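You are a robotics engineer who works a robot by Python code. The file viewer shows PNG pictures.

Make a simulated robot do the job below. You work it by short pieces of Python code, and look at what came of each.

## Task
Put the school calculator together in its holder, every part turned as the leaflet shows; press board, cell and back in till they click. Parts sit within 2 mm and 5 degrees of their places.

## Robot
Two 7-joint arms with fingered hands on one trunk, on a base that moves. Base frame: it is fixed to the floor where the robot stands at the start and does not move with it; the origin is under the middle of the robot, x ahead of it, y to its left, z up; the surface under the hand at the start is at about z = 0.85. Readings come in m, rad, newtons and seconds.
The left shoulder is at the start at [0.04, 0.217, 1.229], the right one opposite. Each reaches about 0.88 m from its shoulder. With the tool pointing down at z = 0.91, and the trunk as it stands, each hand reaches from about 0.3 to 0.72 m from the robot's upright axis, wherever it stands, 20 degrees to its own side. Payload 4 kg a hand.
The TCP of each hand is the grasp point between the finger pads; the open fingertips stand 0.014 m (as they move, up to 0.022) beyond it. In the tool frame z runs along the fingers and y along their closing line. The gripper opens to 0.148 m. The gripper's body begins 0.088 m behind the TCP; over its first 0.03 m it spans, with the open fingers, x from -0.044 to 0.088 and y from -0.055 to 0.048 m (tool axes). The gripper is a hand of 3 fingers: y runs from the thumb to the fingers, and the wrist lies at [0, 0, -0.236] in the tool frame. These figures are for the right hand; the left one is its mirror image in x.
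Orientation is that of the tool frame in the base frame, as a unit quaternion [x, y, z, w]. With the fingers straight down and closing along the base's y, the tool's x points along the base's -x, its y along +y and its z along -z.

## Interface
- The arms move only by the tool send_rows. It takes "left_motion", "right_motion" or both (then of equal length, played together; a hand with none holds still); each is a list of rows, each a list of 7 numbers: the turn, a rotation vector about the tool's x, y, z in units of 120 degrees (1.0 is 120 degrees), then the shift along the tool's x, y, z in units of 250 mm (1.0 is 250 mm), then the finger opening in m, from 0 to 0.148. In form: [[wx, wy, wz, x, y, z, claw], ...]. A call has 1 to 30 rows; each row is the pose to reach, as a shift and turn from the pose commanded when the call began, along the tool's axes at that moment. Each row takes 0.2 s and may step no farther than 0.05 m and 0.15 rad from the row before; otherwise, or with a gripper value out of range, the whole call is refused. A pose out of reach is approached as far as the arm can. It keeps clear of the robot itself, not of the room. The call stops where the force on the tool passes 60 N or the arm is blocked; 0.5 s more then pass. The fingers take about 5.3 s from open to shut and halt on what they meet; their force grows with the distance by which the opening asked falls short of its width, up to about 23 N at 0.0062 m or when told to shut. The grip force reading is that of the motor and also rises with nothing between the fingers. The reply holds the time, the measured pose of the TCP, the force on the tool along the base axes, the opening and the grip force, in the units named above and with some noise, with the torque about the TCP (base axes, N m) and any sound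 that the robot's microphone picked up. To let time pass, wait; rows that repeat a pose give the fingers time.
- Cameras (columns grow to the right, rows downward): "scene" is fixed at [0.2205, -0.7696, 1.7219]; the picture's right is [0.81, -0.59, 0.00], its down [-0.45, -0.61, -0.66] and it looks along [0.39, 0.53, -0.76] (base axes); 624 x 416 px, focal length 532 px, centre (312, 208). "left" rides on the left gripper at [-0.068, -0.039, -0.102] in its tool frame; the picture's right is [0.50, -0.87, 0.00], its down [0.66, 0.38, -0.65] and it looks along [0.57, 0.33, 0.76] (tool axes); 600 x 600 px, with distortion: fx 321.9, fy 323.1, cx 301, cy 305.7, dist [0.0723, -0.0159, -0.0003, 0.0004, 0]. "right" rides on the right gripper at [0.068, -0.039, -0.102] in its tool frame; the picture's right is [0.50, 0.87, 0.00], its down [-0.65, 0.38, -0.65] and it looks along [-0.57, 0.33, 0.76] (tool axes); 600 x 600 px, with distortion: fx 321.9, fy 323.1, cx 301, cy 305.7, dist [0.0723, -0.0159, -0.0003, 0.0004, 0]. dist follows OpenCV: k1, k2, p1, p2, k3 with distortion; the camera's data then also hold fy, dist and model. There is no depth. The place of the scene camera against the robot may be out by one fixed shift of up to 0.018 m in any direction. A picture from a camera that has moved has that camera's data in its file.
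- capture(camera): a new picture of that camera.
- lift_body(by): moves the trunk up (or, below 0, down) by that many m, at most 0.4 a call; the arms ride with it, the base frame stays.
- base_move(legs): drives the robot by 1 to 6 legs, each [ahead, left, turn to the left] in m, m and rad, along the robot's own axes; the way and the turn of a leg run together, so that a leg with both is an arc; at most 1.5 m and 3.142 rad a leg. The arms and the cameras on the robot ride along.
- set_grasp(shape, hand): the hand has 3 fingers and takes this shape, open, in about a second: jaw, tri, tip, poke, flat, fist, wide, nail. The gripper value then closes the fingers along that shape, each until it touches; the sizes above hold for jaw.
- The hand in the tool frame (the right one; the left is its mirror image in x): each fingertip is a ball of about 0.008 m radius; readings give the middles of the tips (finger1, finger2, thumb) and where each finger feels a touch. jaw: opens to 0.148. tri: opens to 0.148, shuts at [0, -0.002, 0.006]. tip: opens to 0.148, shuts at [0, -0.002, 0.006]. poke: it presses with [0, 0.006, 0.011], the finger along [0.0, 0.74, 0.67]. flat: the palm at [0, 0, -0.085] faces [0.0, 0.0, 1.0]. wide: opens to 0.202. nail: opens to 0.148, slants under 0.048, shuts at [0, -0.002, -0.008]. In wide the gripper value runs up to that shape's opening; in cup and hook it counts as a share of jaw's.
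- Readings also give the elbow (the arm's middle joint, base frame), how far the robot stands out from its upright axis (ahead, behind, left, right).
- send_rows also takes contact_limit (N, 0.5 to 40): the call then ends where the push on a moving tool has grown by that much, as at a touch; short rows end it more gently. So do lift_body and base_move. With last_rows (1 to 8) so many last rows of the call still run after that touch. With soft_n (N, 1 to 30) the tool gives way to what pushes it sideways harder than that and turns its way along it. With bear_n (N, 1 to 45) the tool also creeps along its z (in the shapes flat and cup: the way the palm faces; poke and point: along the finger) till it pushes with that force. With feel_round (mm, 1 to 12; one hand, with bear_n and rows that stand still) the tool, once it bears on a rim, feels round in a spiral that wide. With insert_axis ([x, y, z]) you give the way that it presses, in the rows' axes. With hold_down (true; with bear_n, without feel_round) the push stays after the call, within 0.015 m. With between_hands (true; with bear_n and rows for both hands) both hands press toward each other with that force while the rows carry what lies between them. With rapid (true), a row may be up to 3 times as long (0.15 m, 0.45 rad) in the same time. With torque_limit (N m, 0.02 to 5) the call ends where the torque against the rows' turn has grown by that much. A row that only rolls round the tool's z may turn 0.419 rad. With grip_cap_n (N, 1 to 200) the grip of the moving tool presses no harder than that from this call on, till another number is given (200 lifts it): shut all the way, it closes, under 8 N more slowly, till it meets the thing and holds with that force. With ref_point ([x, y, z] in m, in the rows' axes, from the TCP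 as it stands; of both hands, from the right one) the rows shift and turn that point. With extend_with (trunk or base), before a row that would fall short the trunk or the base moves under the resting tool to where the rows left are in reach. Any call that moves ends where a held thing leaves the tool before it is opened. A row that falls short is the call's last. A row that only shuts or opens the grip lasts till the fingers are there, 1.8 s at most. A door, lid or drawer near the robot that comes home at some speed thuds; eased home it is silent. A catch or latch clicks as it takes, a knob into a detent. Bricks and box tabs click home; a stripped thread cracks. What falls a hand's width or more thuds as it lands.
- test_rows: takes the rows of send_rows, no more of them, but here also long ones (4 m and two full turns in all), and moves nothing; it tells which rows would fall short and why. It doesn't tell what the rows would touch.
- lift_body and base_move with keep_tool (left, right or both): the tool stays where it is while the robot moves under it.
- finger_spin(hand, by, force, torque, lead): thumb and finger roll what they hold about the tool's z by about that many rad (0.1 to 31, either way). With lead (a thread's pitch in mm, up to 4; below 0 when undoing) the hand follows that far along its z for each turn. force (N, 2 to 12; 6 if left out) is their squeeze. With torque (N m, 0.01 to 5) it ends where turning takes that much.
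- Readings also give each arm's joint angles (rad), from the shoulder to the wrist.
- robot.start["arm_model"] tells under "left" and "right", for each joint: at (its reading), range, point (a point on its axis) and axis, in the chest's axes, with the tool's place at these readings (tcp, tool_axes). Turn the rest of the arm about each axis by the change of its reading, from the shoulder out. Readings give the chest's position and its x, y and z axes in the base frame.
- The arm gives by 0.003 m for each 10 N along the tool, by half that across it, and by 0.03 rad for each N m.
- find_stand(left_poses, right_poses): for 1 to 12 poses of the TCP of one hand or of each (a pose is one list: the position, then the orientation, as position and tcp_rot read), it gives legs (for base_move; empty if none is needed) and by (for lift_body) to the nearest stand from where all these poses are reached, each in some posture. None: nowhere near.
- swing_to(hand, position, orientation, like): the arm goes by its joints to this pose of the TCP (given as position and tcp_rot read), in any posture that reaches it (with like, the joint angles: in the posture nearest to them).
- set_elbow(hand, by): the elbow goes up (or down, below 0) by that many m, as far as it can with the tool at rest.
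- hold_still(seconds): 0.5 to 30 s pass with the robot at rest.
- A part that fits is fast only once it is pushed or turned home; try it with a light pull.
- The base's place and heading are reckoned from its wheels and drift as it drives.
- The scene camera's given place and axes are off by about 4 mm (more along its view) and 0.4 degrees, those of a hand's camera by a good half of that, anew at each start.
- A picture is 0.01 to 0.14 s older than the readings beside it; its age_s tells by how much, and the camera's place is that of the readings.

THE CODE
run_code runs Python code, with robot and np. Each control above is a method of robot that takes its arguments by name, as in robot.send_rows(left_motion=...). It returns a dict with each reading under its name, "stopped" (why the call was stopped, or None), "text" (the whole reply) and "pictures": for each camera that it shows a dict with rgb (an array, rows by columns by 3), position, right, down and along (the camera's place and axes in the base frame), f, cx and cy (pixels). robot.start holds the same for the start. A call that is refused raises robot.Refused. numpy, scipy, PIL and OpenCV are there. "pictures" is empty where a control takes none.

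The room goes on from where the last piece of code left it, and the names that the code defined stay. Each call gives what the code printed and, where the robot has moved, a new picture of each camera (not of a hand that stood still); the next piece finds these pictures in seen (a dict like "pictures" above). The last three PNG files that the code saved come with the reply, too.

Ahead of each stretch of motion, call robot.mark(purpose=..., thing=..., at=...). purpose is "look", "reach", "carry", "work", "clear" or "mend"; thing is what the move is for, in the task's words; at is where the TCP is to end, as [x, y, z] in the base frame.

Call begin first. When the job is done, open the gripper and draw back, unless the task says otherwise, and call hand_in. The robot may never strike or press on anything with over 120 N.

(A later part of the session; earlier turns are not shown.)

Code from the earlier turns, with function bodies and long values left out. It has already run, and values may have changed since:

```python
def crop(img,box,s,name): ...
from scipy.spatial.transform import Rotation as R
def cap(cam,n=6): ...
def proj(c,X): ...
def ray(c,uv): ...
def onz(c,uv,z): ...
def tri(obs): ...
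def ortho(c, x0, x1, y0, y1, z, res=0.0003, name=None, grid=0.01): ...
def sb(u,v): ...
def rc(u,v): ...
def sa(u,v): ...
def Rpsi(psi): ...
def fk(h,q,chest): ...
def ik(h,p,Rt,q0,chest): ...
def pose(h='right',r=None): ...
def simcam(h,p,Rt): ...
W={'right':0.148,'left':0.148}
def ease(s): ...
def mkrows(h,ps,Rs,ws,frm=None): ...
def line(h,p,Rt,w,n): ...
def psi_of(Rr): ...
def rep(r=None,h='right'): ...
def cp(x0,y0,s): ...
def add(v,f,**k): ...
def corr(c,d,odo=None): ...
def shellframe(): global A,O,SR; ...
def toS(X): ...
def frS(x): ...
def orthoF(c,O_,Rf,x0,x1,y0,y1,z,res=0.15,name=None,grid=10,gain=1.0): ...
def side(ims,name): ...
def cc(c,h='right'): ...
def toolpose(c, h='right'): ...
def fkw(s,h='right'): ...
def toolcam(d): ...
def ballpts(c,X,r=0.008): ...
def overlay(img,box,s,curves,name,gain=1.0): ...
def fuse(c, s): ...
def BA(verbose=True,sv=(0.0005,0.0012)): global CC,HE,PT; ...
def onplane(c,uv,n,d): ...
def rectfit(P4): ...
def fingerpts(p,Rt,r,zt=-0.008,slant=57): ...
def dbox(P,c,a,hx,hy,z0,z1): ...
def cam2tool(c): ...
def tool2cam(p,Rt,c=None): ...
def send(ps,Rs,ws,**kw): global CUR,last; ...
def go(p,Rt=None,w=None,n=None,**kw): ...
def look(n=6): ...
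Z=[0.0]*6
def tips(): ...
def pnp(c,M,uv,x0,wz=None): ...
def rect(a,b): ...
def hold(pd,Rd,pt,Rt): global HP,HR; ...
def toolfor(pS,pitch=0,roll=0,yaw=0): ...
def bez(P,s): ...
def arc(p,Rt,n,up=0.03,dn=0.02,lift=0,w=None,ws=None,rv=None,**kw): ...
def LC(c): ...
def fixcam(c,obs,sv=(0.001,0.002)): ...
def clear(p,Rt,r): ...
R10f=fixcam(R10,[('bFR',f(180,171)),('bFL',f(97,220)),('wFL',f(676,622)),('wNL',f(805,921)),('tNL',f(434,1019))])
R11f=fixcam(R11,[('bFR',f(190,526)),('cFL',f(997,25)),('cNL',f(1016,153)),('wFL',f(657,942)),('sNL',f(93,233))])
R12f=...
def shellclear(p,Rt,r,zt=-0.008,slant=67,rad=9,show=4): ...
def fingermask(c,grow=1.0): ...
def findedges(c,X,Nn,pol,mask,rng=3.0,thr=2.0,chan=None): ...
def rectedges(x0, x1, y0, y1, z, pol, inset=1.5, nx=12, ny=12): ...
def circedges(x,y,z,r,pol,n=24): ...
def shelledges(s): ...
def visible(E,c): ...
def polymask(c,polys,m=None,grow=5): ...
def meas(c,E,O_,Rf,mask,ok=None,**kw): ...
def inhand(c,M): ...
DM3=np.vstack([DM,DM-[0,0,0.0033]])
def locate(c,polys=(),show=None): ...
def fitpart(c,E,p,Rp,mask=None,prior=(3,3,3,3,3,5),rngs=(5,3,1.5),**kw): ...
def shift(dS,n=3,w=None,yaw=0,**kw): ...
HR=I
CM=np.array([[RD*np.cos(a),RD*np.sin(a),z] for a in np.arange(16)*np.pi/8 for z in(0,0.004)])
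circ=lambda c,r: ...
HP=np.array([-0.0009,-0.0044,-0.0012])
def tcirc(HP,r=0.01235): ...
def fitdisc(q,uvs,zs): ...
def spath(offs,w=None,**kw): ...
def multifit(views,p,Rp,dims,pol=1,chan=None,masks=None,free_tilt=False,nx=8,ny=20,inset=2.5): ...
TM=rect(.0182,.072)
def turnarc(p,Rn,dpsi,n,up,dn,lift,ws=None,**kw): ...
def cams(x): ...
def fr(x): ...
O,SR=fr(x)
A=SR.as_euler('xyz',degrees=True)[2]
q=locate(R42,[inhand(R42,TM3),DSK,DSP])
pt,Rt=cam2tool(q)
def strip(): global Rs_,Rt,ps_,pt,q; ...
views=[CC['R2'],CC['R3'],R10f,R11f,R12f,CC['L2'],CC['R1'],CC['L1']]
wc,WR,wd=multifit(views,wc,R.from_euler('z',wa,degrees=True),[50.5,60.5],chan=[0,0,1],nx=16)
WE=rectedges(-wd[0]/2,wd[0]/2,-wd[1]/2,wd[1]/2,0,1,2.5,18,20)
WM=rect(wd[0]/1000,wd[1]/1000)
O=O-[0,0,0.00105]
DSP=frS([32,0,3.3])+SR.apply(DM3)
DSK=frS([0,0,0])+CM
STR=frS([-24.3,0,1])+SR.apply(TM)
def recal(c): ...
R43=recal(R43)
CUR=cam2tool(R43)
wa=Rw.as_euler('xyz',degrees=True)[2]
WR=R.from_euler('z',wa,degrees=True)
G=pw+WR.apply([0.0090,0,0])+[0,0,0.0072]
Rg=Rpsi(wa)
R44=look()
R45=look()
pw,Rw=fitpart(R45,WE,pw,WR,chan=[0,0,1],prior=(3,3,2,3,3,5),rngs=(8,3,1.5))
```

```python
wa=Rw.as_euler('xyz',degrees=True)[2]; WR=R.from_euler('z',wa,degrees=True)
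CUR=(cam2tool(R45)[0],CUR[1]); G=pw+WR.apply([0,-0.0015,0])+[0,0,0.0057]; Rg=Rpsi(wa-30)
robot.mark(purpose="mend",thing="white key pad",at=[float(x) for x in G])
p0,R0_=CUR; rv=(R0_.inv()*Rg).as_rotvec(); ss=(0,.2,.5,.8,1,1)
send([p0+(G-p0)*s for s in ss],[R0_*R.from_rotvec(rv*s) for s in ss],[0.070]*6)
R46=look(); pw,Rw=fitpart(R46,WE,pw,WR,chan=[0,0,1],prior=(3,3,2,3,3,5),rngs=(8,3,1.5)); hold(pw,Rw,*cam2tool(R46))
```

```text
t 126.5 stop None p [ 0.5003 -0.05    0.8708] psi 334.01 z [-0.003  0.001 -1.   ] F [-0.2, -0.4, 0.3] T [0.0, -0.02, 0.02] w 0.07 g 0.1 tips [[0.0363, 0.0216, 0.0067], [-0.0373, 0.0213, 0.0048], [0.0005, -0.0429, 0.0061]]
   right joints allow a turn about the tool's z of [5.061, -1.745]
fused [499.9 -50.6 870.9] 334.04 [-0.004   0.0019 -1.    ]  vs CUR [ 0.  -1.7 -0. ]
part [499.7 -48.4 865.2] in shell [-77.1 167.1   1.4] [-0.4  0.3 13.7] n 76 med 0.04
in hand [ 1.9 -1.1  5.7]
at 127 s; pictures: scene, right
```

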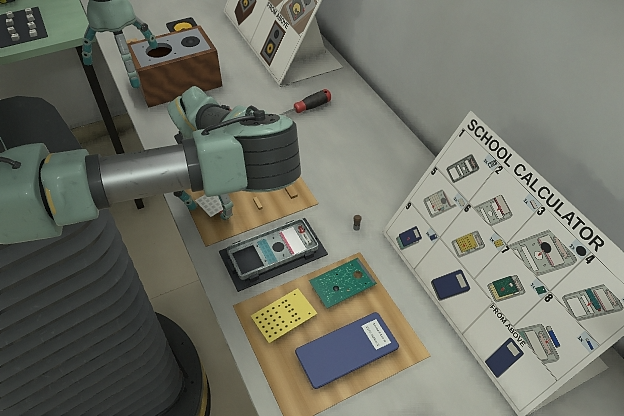

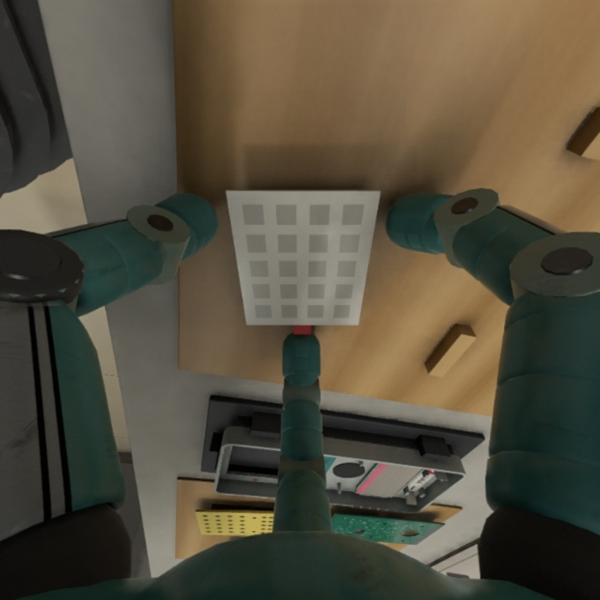

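```python
last=robot.send_rows(right_motion=[Z+[0.054]]*2,grip_cap_n=3.5); rep(); W['right']=0.054
R47=look(); pw,Rw=fitpart(R47,WE,pw,WR,chan=[0,0,1],prior=(3,3,2,3,3,5),rngs=(8,3,1.5)); hold(pw,Rw,*cam2tool(R47))
def inpart(): return [None if t is None else (HR.inv().apply(np.array(t)-HP)*1000).round(1).tolist() for t in last['right_fingertips']+last.get('right_touch',[])]
print(inpart())
overlay(R47['f32'],(130,110,480,420),3.3,[(R47['puv'],(255,0,0))]+tips(),'a.png',1.2)
```

```text
t 127.9 stop None p [ 0.4989 -0.0499  0.871 ] psi 334.01 z [-0.004 -0.    -1.   ] F [1.1, 0.5, 0.2] T [0.0, -0.02, 0.0] w 0.0569 g 3.3 tips [[0.0309, 0.0181, 0.0061], [-0.0296, 0.0175, 0.0052], [0.0002, -0.0359, 0.0055]]
   left_mean force [-0.07, -0.37, -0.23]
   right_mean force [0.14, 0.1, 0.41]
   right_touch [[0.0273, 0.0126, 0.0056], [-0.0255, 0.0136, 0.0044], [0.0038, -0.0311, 0.005]]
   right joints allow a turn about the tool's z of [5.061, -1.745]
fused [499.4 -49.6 870.9] 334.09 [-4.4e-03  3.0e-04 -1.0e+00]  vs CUR [-0.5 -0.7  0. ]
part [499.  -48.4 865.6] in shell [-77.8 166.9   1.8] [-0.6  0.1 14.2] n 26 med 0.07
in hand [ 0.9 -0.8  5.3]
[[31.5, 16.4, -0.7], [0.5, -35.6, -0.3], [-30.6, 17.1, 0.1], [24.9, 16.1, -0.2], [-0.8, -30.1, 0.6], [-24.7, 17.8, 0.6]]
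at 128 s; pictures: scene, right, a.png
```

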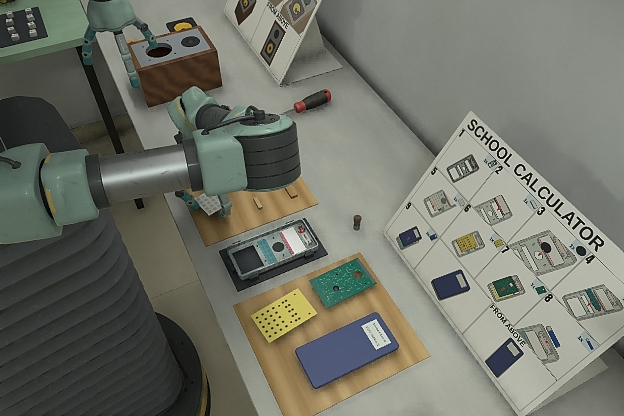

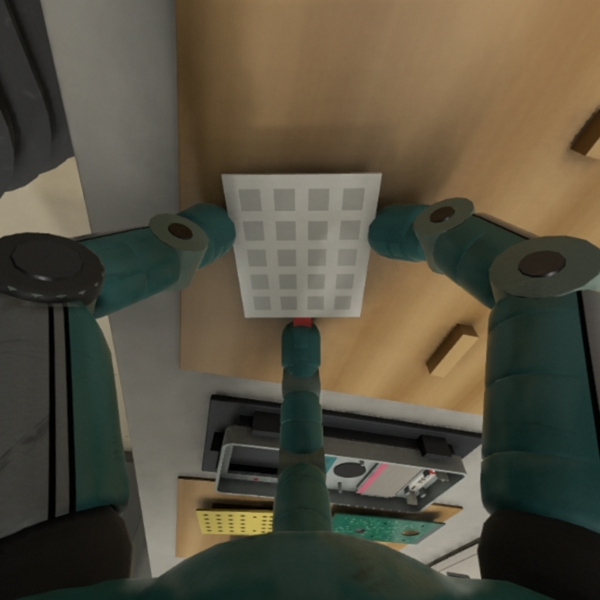

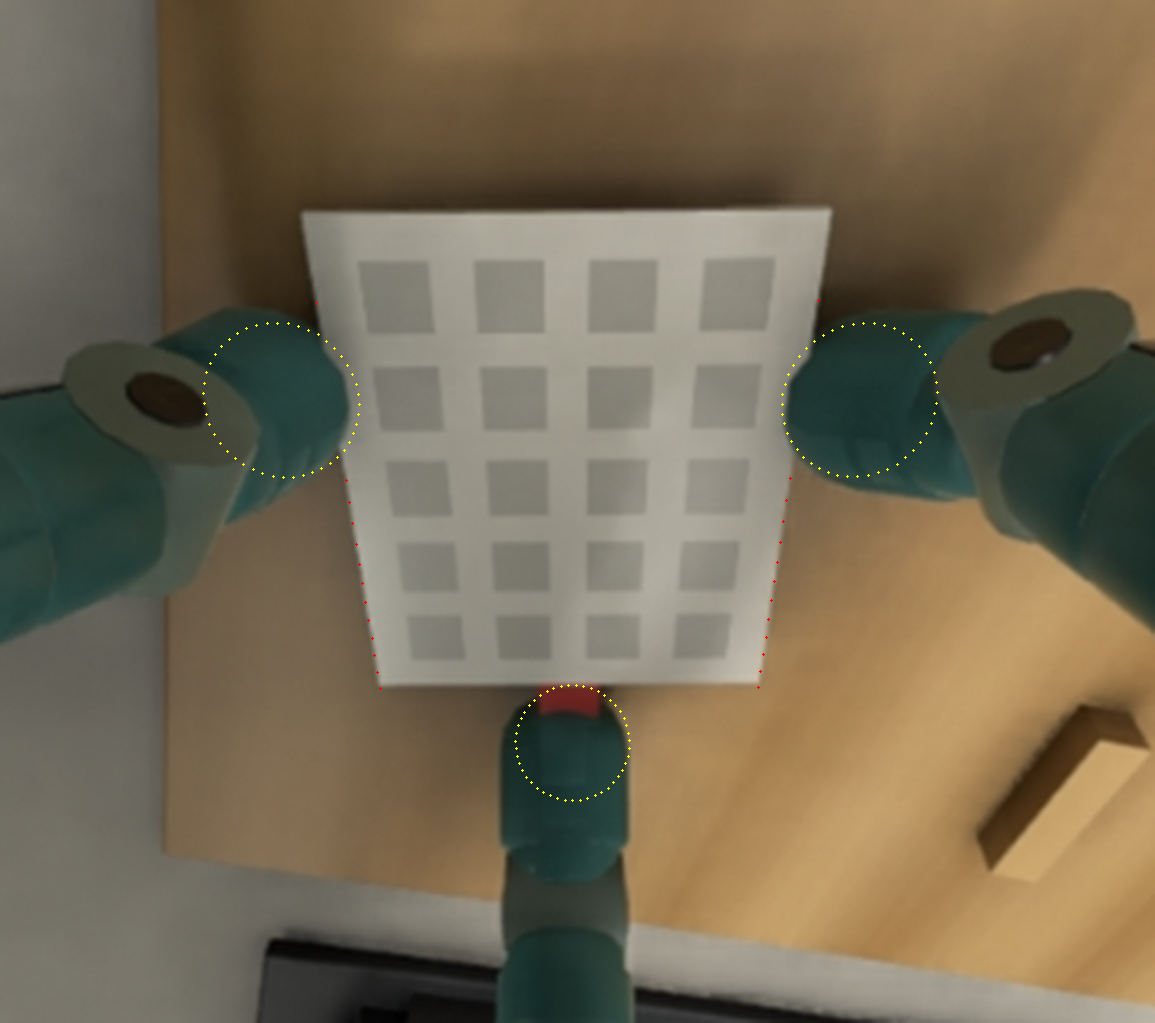

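```python
pw,Rw=fitpart(R47,WE,pw+WR.apply([0,.005,0]),WR,chan=[0,0,1],prior=(3,3,2,3,3,5),rngs=(8,3,1.5)); hold(pw,Rw,*cam2tool(R47)); print(inpart())
robot.mark(purpose="carry",thing="white key pad",at=[float(x) for x in toolfor([-65.3,0,16])[0]])
spath([[0,0,3],[0,0,8]])
R48=look(); pt,Rt=cam2tool(R48); pw,Rw=fitpart(R48,WE,pt+Rt.apply(HP),Rt*HR,chan=[0,0,1],prior=(3,3,3,5,5,5),rngs=(10,3,1.5)); hold(pw,Rw,pt,Rt); print(inpart())
```

```text
part [498.5 -42.2 865.5] in shell [-79.3 173.    1.8] [-0.8  0.3 14.2] n 58 med 0.06
in hand [ 6.3 -4.   5.4]
[[31.5, 10.1, -0.6], [0.5, -41.8, -0.5], [-30.6, 10.8, -0.0], [24.9, 9.8, -0.1], [-0.9, -36.4, 0.4], [-24.7, 11.5, 0.5]]
t 128.8 stop None p [ 0.4993 -0.0505  0.8796] psi 334.01 z [-0.004 -0.    -1.   ] F [0.2, 0.0, -0.1] T [0.04, -0.02, 0.02] w 0.0565 g 3.5 tips [[0.0309, 0.0181, 0.0061], [-0.0305, 0.0169, 0.0055], [0.0002, -0.0359, 0.0055]]
   right_touch [[0.0283, 0.0115, 0.0063], [-0.0242, 0.0139, 0.0062], [0.0026, -0.0309, 0.0064]]
   right joints allow a turn about the tool's z of [5.061, -1.745]
fused [498.9 -50.9 879.1] 334.06 [-5.4e-03  3.0e-04 -1.0e+00]  vs CUR [-0.9 -2.   0.3]
part [498.  -43.3 873.6] in shell [-79.6 171.8   9.9] [-0.4  0.4 14.8] n 58 med 0.06
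in hand [ 6.4 -4.1  5.5]
[[31.6, 9.6, -0.5], [-0.9, -42.5, -0.3], [-30.5, 11.0, 0.1], [24.6, 10.8, -0.7], [-0.2, -35.5, -0.9], [-25.0, 10.5, -0.8]]
at 129 s; pictures: scene, right
```

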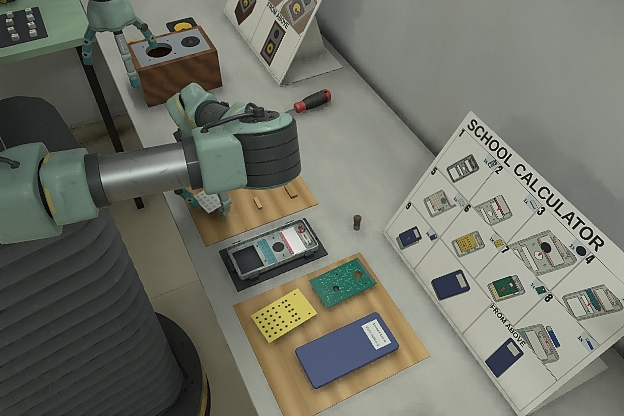

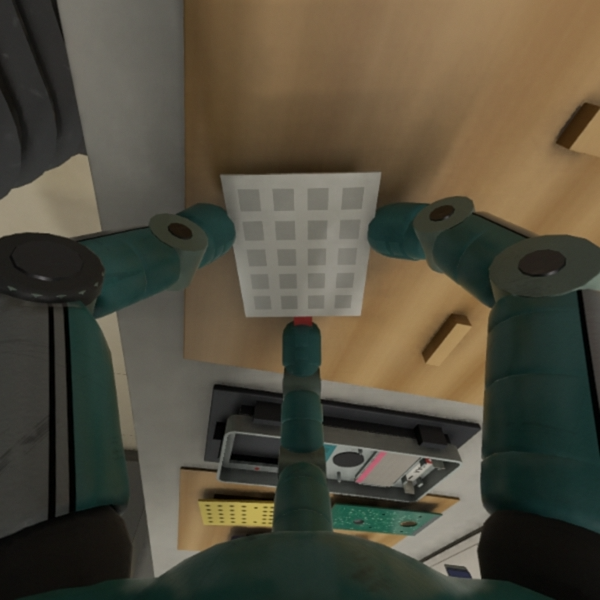

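```python
CUR=(pt,Rt); p,Rn=toolfor([-65.3,0.5,22])
arc(p,Rn,14,up=0.025,dn=0.014,lift=0)
WM3=np.vstack([rect(.0507,.072),WM-[0,0,.0055]])
def pad(guess=None,rngs=(7,3,1.5)):
    global q,pt,Rt,pw,Rw
    c=look(); q=locate(c,[inhand(c,WM3),DSK,DSP,STR]+([] if guess is None else [guess[0]+guess[1].apply(WM3*1.1)])); pt,Rt=cam2tool(q)
    pw,Rw=fitpart(q,WE,*(guess or (pt+Rt.apply(HP),Rt*HR)),prior=(3,3,3,5,5,5),rngs=rngs); print('in hand',(Rt.inv().apply(pw-pt)*1000).round(1))
    print('tips',[toS(pt+Rt.apply(t)).round(1) for t in last['right_fingertips']])
    overlay(q['f32'],(150,100,470,380),3.6,[(q['uv'],(0,255,255)),(q['puv'],(0,0,255)),(proj(q,frS([-65.3,0,1])+SR.apply(WM)),(255,0,0))],'a.png',1.4)
pad()
```

```text
t 132.6 stop None p [ 0.4828 -0.2202  0.89  ] psi 319.29 z [-0.003  0.005 -1.   ] F [0.1, -0.5, -1.1] T [-0.02, 0.02, 0.01] w 0.0569 g 3.5 tips [[0.0309, 0.0174, 0.0062], [-0.0298, 0.0172, 0.005], [0.0002, -0.0359, 0.0055]]
   right_touch [[0.0276, 0.0119, 0.0058], [-0.0241, 0.0127, 0.0052], [0.0035, -0.0308, 0.0059]]
   right joints allow a turn about the tool's z of [5.236, -1.571]
fused [ 483.  -220.6  890.8] 319.32 [-0.0015  0.0053 -1.    ]  vs CUR [ 1.3  1.5 -0.5]
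locate [-0.3 -1.7 -0.5] n 79 med 0.09 tool in shell [-64.1  -7.1  26.5]
part [ 483.6 -214.5  884.9] in shell [-64.4   0.7  21.1] [-0.6  0.1  0.2] n 58 med 0.09
in hand [ 6.5 -4.3  5.5]
tips [array([-33.3,  10.5,  20.3]), array([-64.6, -41.5,  21.3]), array([-94.8,  11.5,  21.2])]
at 133 s; pictures: scene, right, a.png
```

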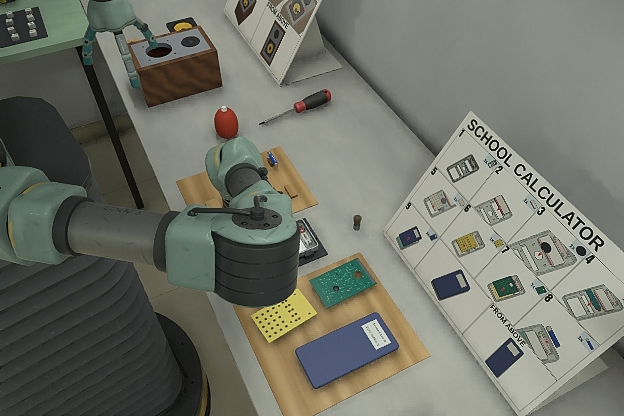

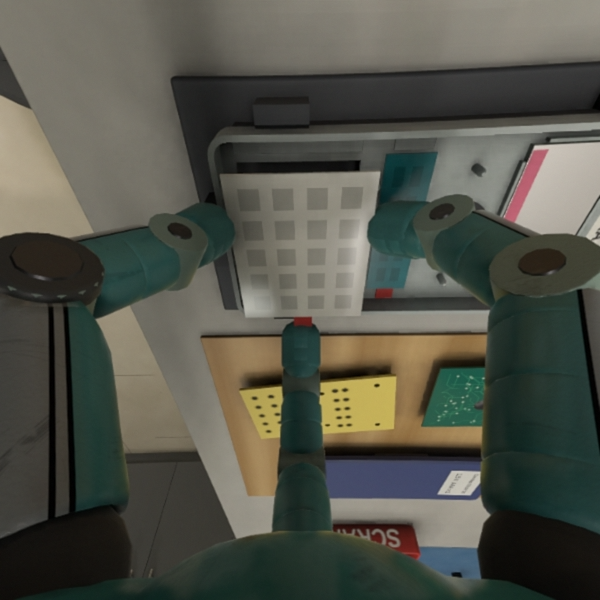

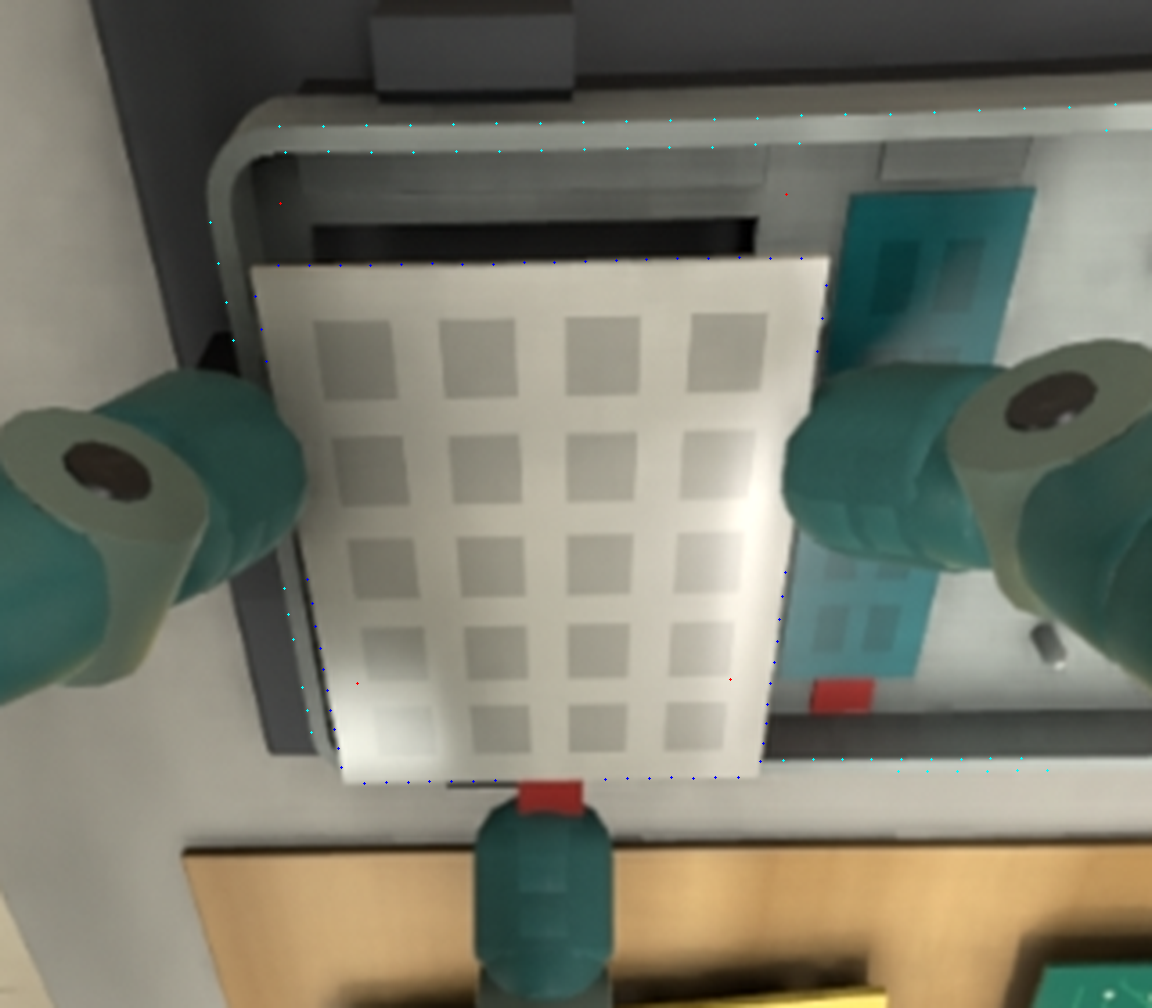

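```python
f=cp(150,100,3.6); print([toS(onz(q,f(*u),O[2])).round(1) for u in((313,227),(758,217))])
Q49=q; CUR=(pt,Rt); hold(pw,Rw,pt,Rt)
spath([[-.8,-.8,-1.5],[-.8,-.8,-3],[-.8,-.8,-4],[-.8,-.8,-4.8]],contact_limit=1.5)
pad()
```

```text
[array([-87.9,  27.8,   0. ]), array([-42.4,  28. ,   0. ])]
in hand [ 6.5 -4.3  5.5]
t 133.6 stop None p [ 0.482  -0.2226  0.8864] psi 319.29 z [-0.003  0.005 -1.   ] F [-0.2, -1.0, 1.7] T [0.02, 0.01, 0.02] w 0.0569 g 3.7 tips [[0.0309, 0.0174, 0.0062], [-0.0298, 0.0172, 0.005], [0.0002, -0.0359, 0.0055]]
   right_touch [[0.0279, 0.0121, 0.0052], [-0.0247, 0.0129, 0.0043], [0.0033, -0.0317, 0.0073]]
   right joints allow a turn about the tool's z of [5.236, -1.571]
fused [ 481.7 -222.4  886.1] 319.35 [-0.0014  0.0059 -1.    ]  vs CUR [0.  0.6 0.6]
locate [ 0.1 -0.8  0.2] n 78 med 0.10 tool in shell [-64.7  -8.2  22.4]
part [ 482.8 -215.4  880.8] in shell [-65.   -0.3  17.1] [-0.6  0.   0.2] n 58 med 0.08
in hand [ 6.5 -4.3  5.4]
tips [array([-33.9,   9.5,  16.3]), array([-65.2, -42.5,  17.2]), array([-95.4,  10.4,  17.1])]
at 134 s; pictures: scene, right, a.png
```

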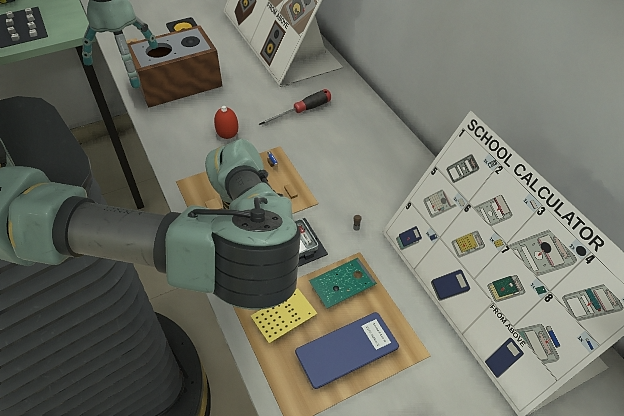

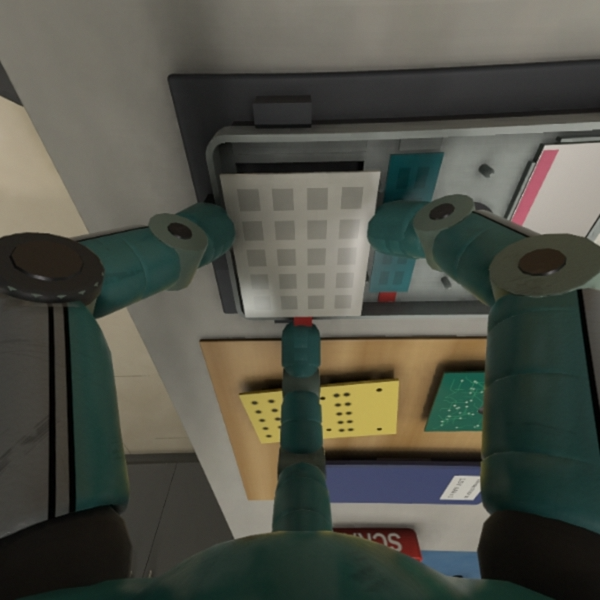

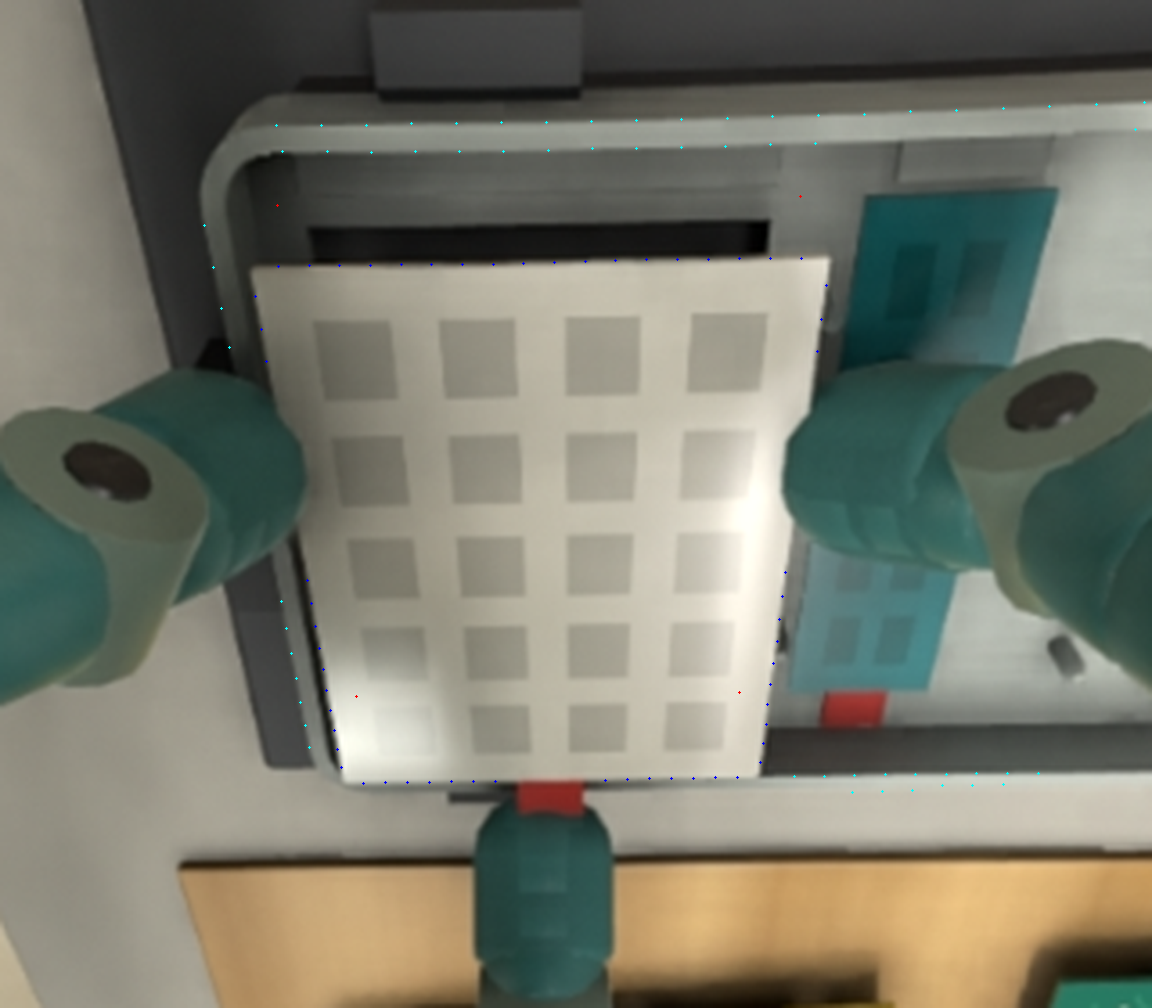

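```python
last=robot.send_rows(right_motion=[Z+[0.075]]); rep(); W['right']=0.075
pad((frS([-65.3,0,1]),SR),rngs=(10,4,1.5))
```

```text
t 134.8 stop None p [ 0.4817 -0.223   0.8859] psi 319.29 z [-0.003  0.005 -1.   ] F [0.4, 0.0, -0.2] T [-0.04, 0.04, 0.0] w 0.0748 g 0.1 tips [[0.0395, 0.022, 0.0062], [-0.0381, 0.0222, 0.0047], [0.0001, -0.046, 0.0063]]
   left_mean force [-0.19, -0.08, 0.11]
   right_mean force [-0.23, -0.1, 0.37]
   right joints allow a turn about the tool's z of [5.236, -1.571]
fused [ 481.5 -222.7  885.6] 319.34 [-0.0016  0.0056 -1.    ]  vs CUR [-0.2  0.2  0.1]
locate [ 0.1 -0.8  0. ] n 68 med 0.09 tool in shell [-64.9  -8.5  21.8]
part [ 482.9 -213.2  866.5] in shell [-65.4   1.8   2.7] [ 3.2  0.3 -0.4] n 76 med 0.07
in hand [ 8.5 -5.7 19.2]
tips [array([-25.7,  14.1,  15.7]), array([-65.4, -52.6,  16.9]), array([-104.3,   15.2,   15.7])]
at 135 s; pictures: scene, right, a.png
```

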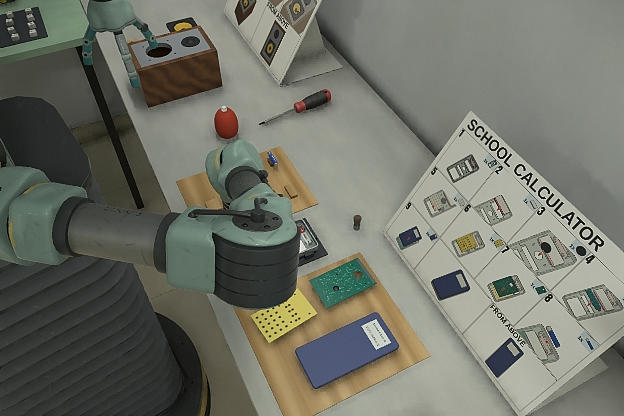

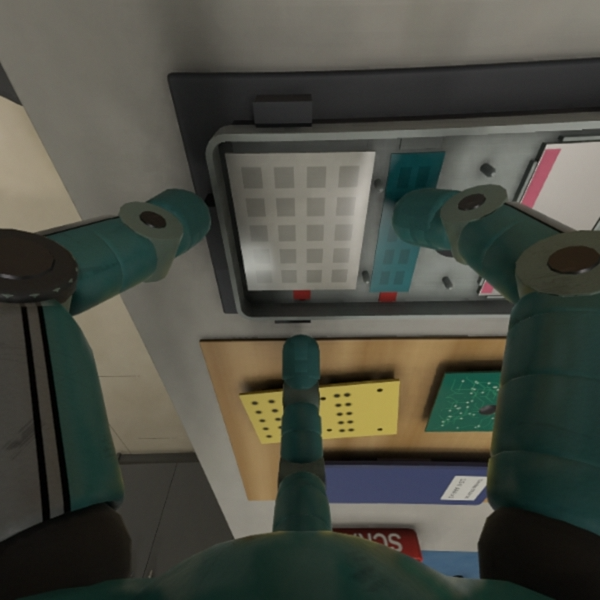

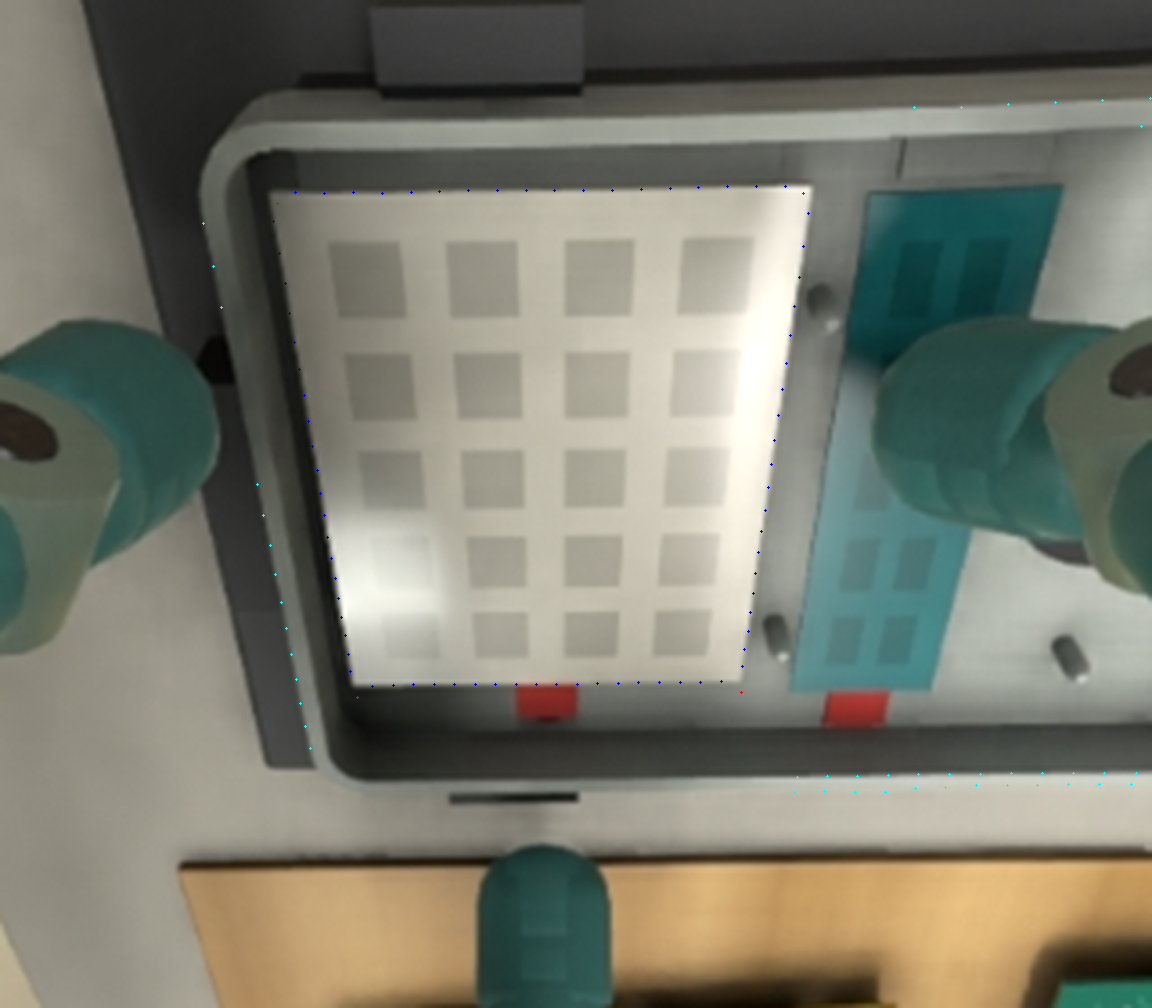

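```python
CUR=(pt,CUR[1]); tgt=pt+SR.apply(np.array([-39.6,4,11.8-15.7])/1000)
robot.mark(purpose="work",thing="white key pad",at=[float(x) for x in tgt])
arc(tgt,CUR[1],7,up=0.008,dn=0.012)
spath([[0,0,-.8],[0,0,-.8],[0,0,-.8],[0,0,-.8],[0,-.7,-.8],[0,-1.4,-.8],[0,-2.1,-.8],[0,-2.8,-.8]],bear_n=1.5)
pad((frS([-65.3,0.5,1.5]),SR),rngs=(8,4,1.5))
```

```text
t 136.8 stop None p [ 0.4424 -0.2114  0.8828] psi 319.29 z [ 0.006  0.007 -1.   ] F [0.9, -0.4, 2.7] T [0.05, -0.13, -0.01] w 0.0752 g 0.0 tips [[0.0394, 0.0231, 0.0056], [-0.0381, 0.0222, 0.0047], [0.0001, -0.046, 0.0063]]
   right_touch [[0.0417, 0.0191, 0.0146], None, None]
   right joints allow a turn about the tool's z of [5.061, -1.745]
t 138.7 stop None p [ 0.4427 -0.2133  0.8827] psi 319.29 z [ 0.007  0.008 -1.   ] F [0.5, 0.4, 2.1] T [0.04, -0.08, 0.03] w 0.0757 g 0.1 tips [[0.0408, 0.0221, 0.0058], [-0.0381, 0.0222, 0.0047], [0.0001, -0.046, 0.0063]]
   right_touch [[0.0444, 0.0181, 0.0151], None, None]
   right joints allow a turn about the tool's z of [5.061, -1.745]
fused [ 442.4 -213.   882.9] 319.26 [ 0.0064  0.0083 -0.9999]  vs CUR [-0.4  2.5  2. ]
locate [-0.2 -1.1 -0.2] n 30 med 0.11 tool in shell [-105.3   -6.    19. ]
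part [ 483.5 -213.5  866.3] in shell [-64.7   1.6   2.5] [ 3.2 -0.  -0.3] n 60 med 0.08
in hand [27.2 30.9 16.7]
tips [array([-65.4,  17.7,  13.6]), array([-105.8,  -50. ,   13.9]), array([-144.7,   17.8,   12.7])]
at 139 s; pictures: scene, right, a.png
```

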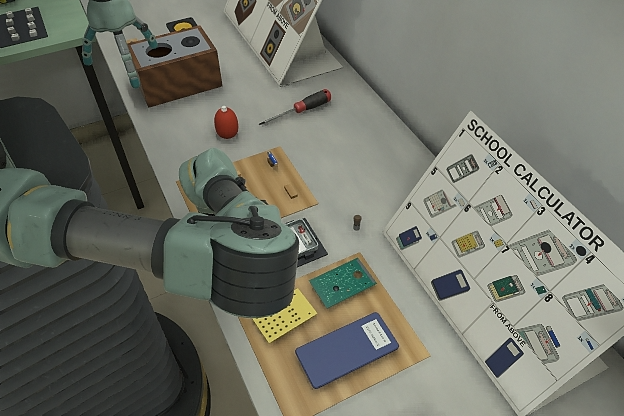

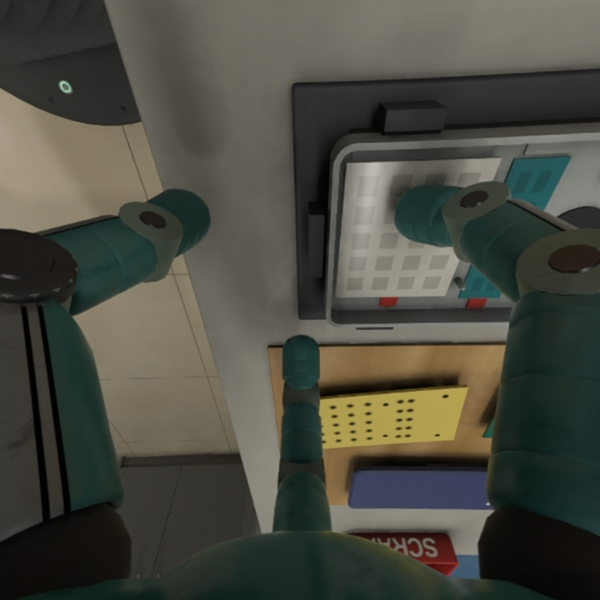

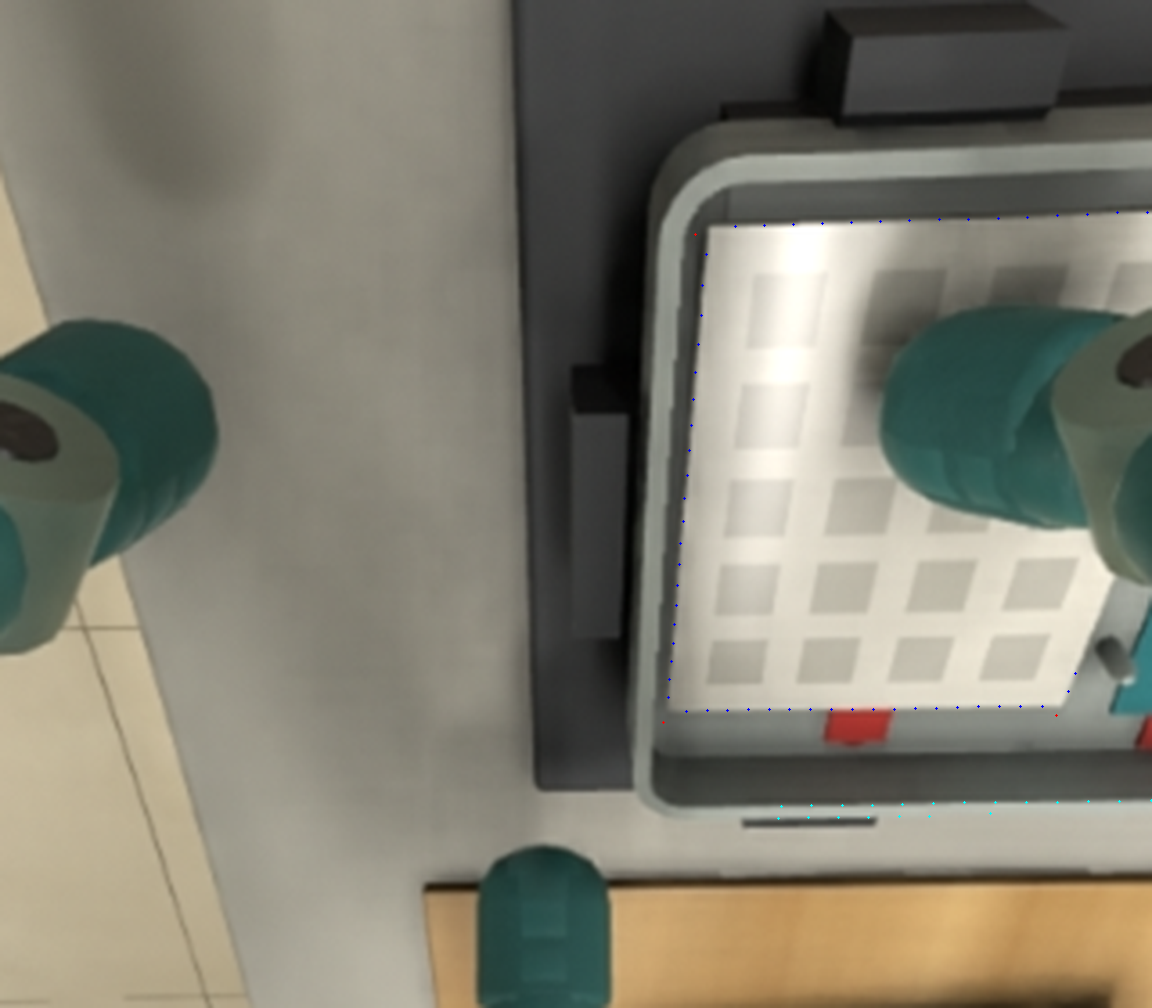

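```python
spath([[0,-1,0],[0,-2,0],[0,-3,0],[0,-4,0]],bear_n=1.5)
pad((frS([-65.3,0.5,1.5]),SR),rngs=(8,4,1.5))
```

```text
t 139.9 stop None p [ 0.4412 -0.2187  0.8824] psi 319.29 z [ 0.004  0.006 -1.   ] F [1.2, -1.0, -0.1] T [0.01, 0.01, -0.01] w 0.0751 g 0.0 tips [[0.0396, 0.0225, 0.0056], [-0.0381, 0.0222, 0.0047], [0.0001, -0.046, 0.0063]]
   right joints allow a turn about the tool's z of [5.061, -1.745]
fused [ 441.5 -217.7  882.5] 319.32 [ 0.0036  0.0065 -1.    ]  vs CUR [-0.6  1.7  1.6]
locate [-0. -0.  0.] n 30 med 0.06 tool in shell [-105.3   -9.8   18.7]
part [ 483.3 -213.1  866.9] in shell [-64.9   2.    3.1] [ 3.1 -0.  -0.2] n 60 med 0.06
in hand [30.7 28.7 15.8]
tips [array([-65.7,  12.8,  13.4]), array([-105.8,  -53.8,   13.7]), array([-144.8,   13.9,   12.5])]
at 140 s; pictures: scene, right, a.png
```

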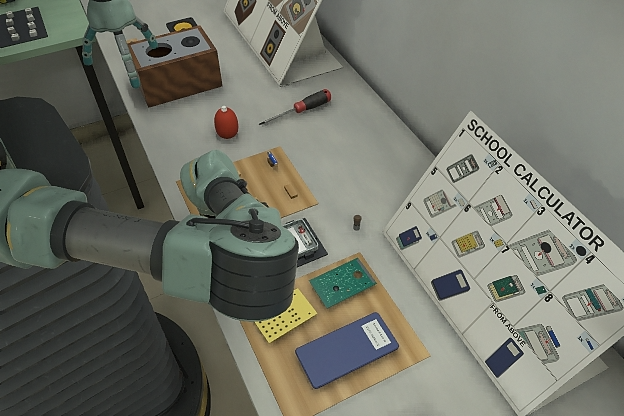

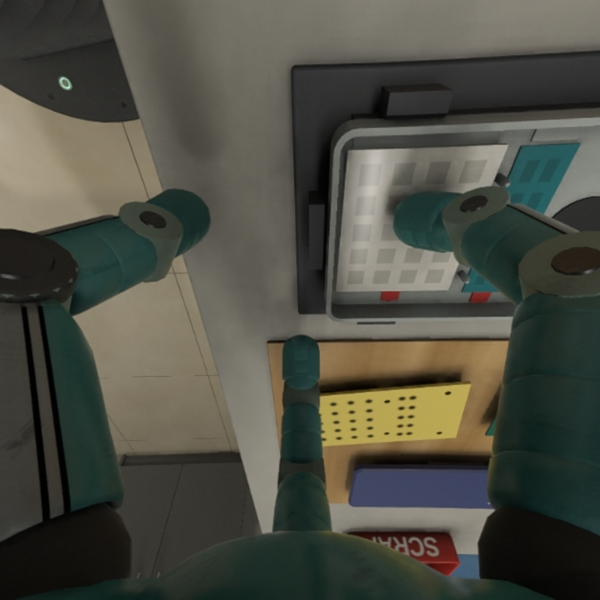

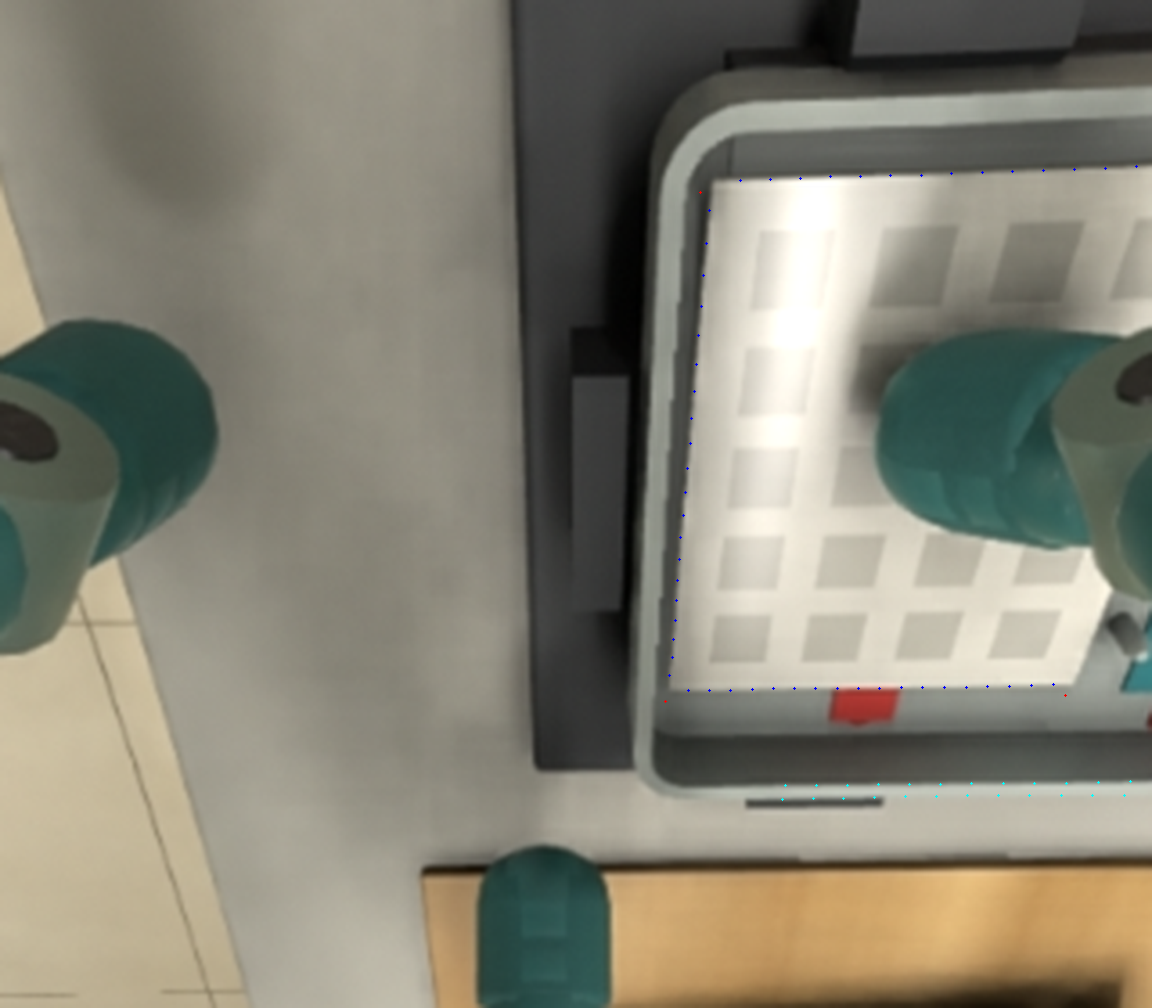

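```python
CUR=(pt+[0,-0.0007,-0.0003],toolpose(q['nom'])[1]); Rn=Rpsi(270+A)
p=frS([-65.3,30.8,20])-Rn.apply([0,-0.060,0.006])
robot.mark(purpose="work",thing="white key pad",at=[float(x) for x in p-[0,0,0.008]])
arc(p,Rn,11,up=0.014,dn=0.012,lift=1,w=0.104,ws=[0.075])
HP=np.array([0,0,-1.]); 
def padfix(guess):
    global q,pt,Rt,pw,Rw
    c=look(); q=locate(c,[DSK,DSP,STR,frS([-65.3,0,1])+SR.apply(WM*1.0)]); pt,Rt=cam2tool(q)
    pw,Rw=fitpart(q,WE,frS(guess),SR,prior=(3,3,3,5,5,5),rngs=(6,3,1.5))
    print('tips',[toS(pt+Rt.apply(t)).round(1) for t in last['right_fingertips']])
    overlay(q['f32'],(80,80,400,360),3.6,[(q['uv'],(0,255,255)),(q['puv'],(0,0,255)),(proj(q,frS([-65.3,0,1])+SR.apply(WM)),(255,0,0))]+tips(),'a.png',1.4)
padfix([-65.3,1.8,2.7])
```

```text
t 142.8 stop None p [ 0.4773 -0.2434  0.8895] psi 260.13 z [-0.004  0.002 -1.   ] F [0.5, 0.3, 0.1] T [-0.01, -0.04, -0.01] w 0.1002 g 0.0 tips [[0.0518, 0.0292, 0.0065], [-0.0516, 0.0304, 0.0064], [0.0001, -0.0603, 0.0059]]
   right joints allow a turn about the tool's z of [4.189, -2.618]
fused [ 477.3 -243.1  889.4] 260.14 [-0.0036  0.0021 -1.    ]  vs CUR [-0.3  0.7 -0.4]
locate [ 0.1 -1.2 -0.3] n 104 med 0.07 tool in shell [-65.4 -29.8  25.2]
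part [ 482.6 -213.3  866.4] in shell [-65.6   1.7   2.6] [ 3.4  0.2 -0.3] n 64 med 0.03
tips [array([-13.6, -58.9,  18.5]), array([-117. ,  -60.2,   19. ]), array([-65.4,  30.5,  19.4])]
at 143 s; pictures: scene, right, a.png
```

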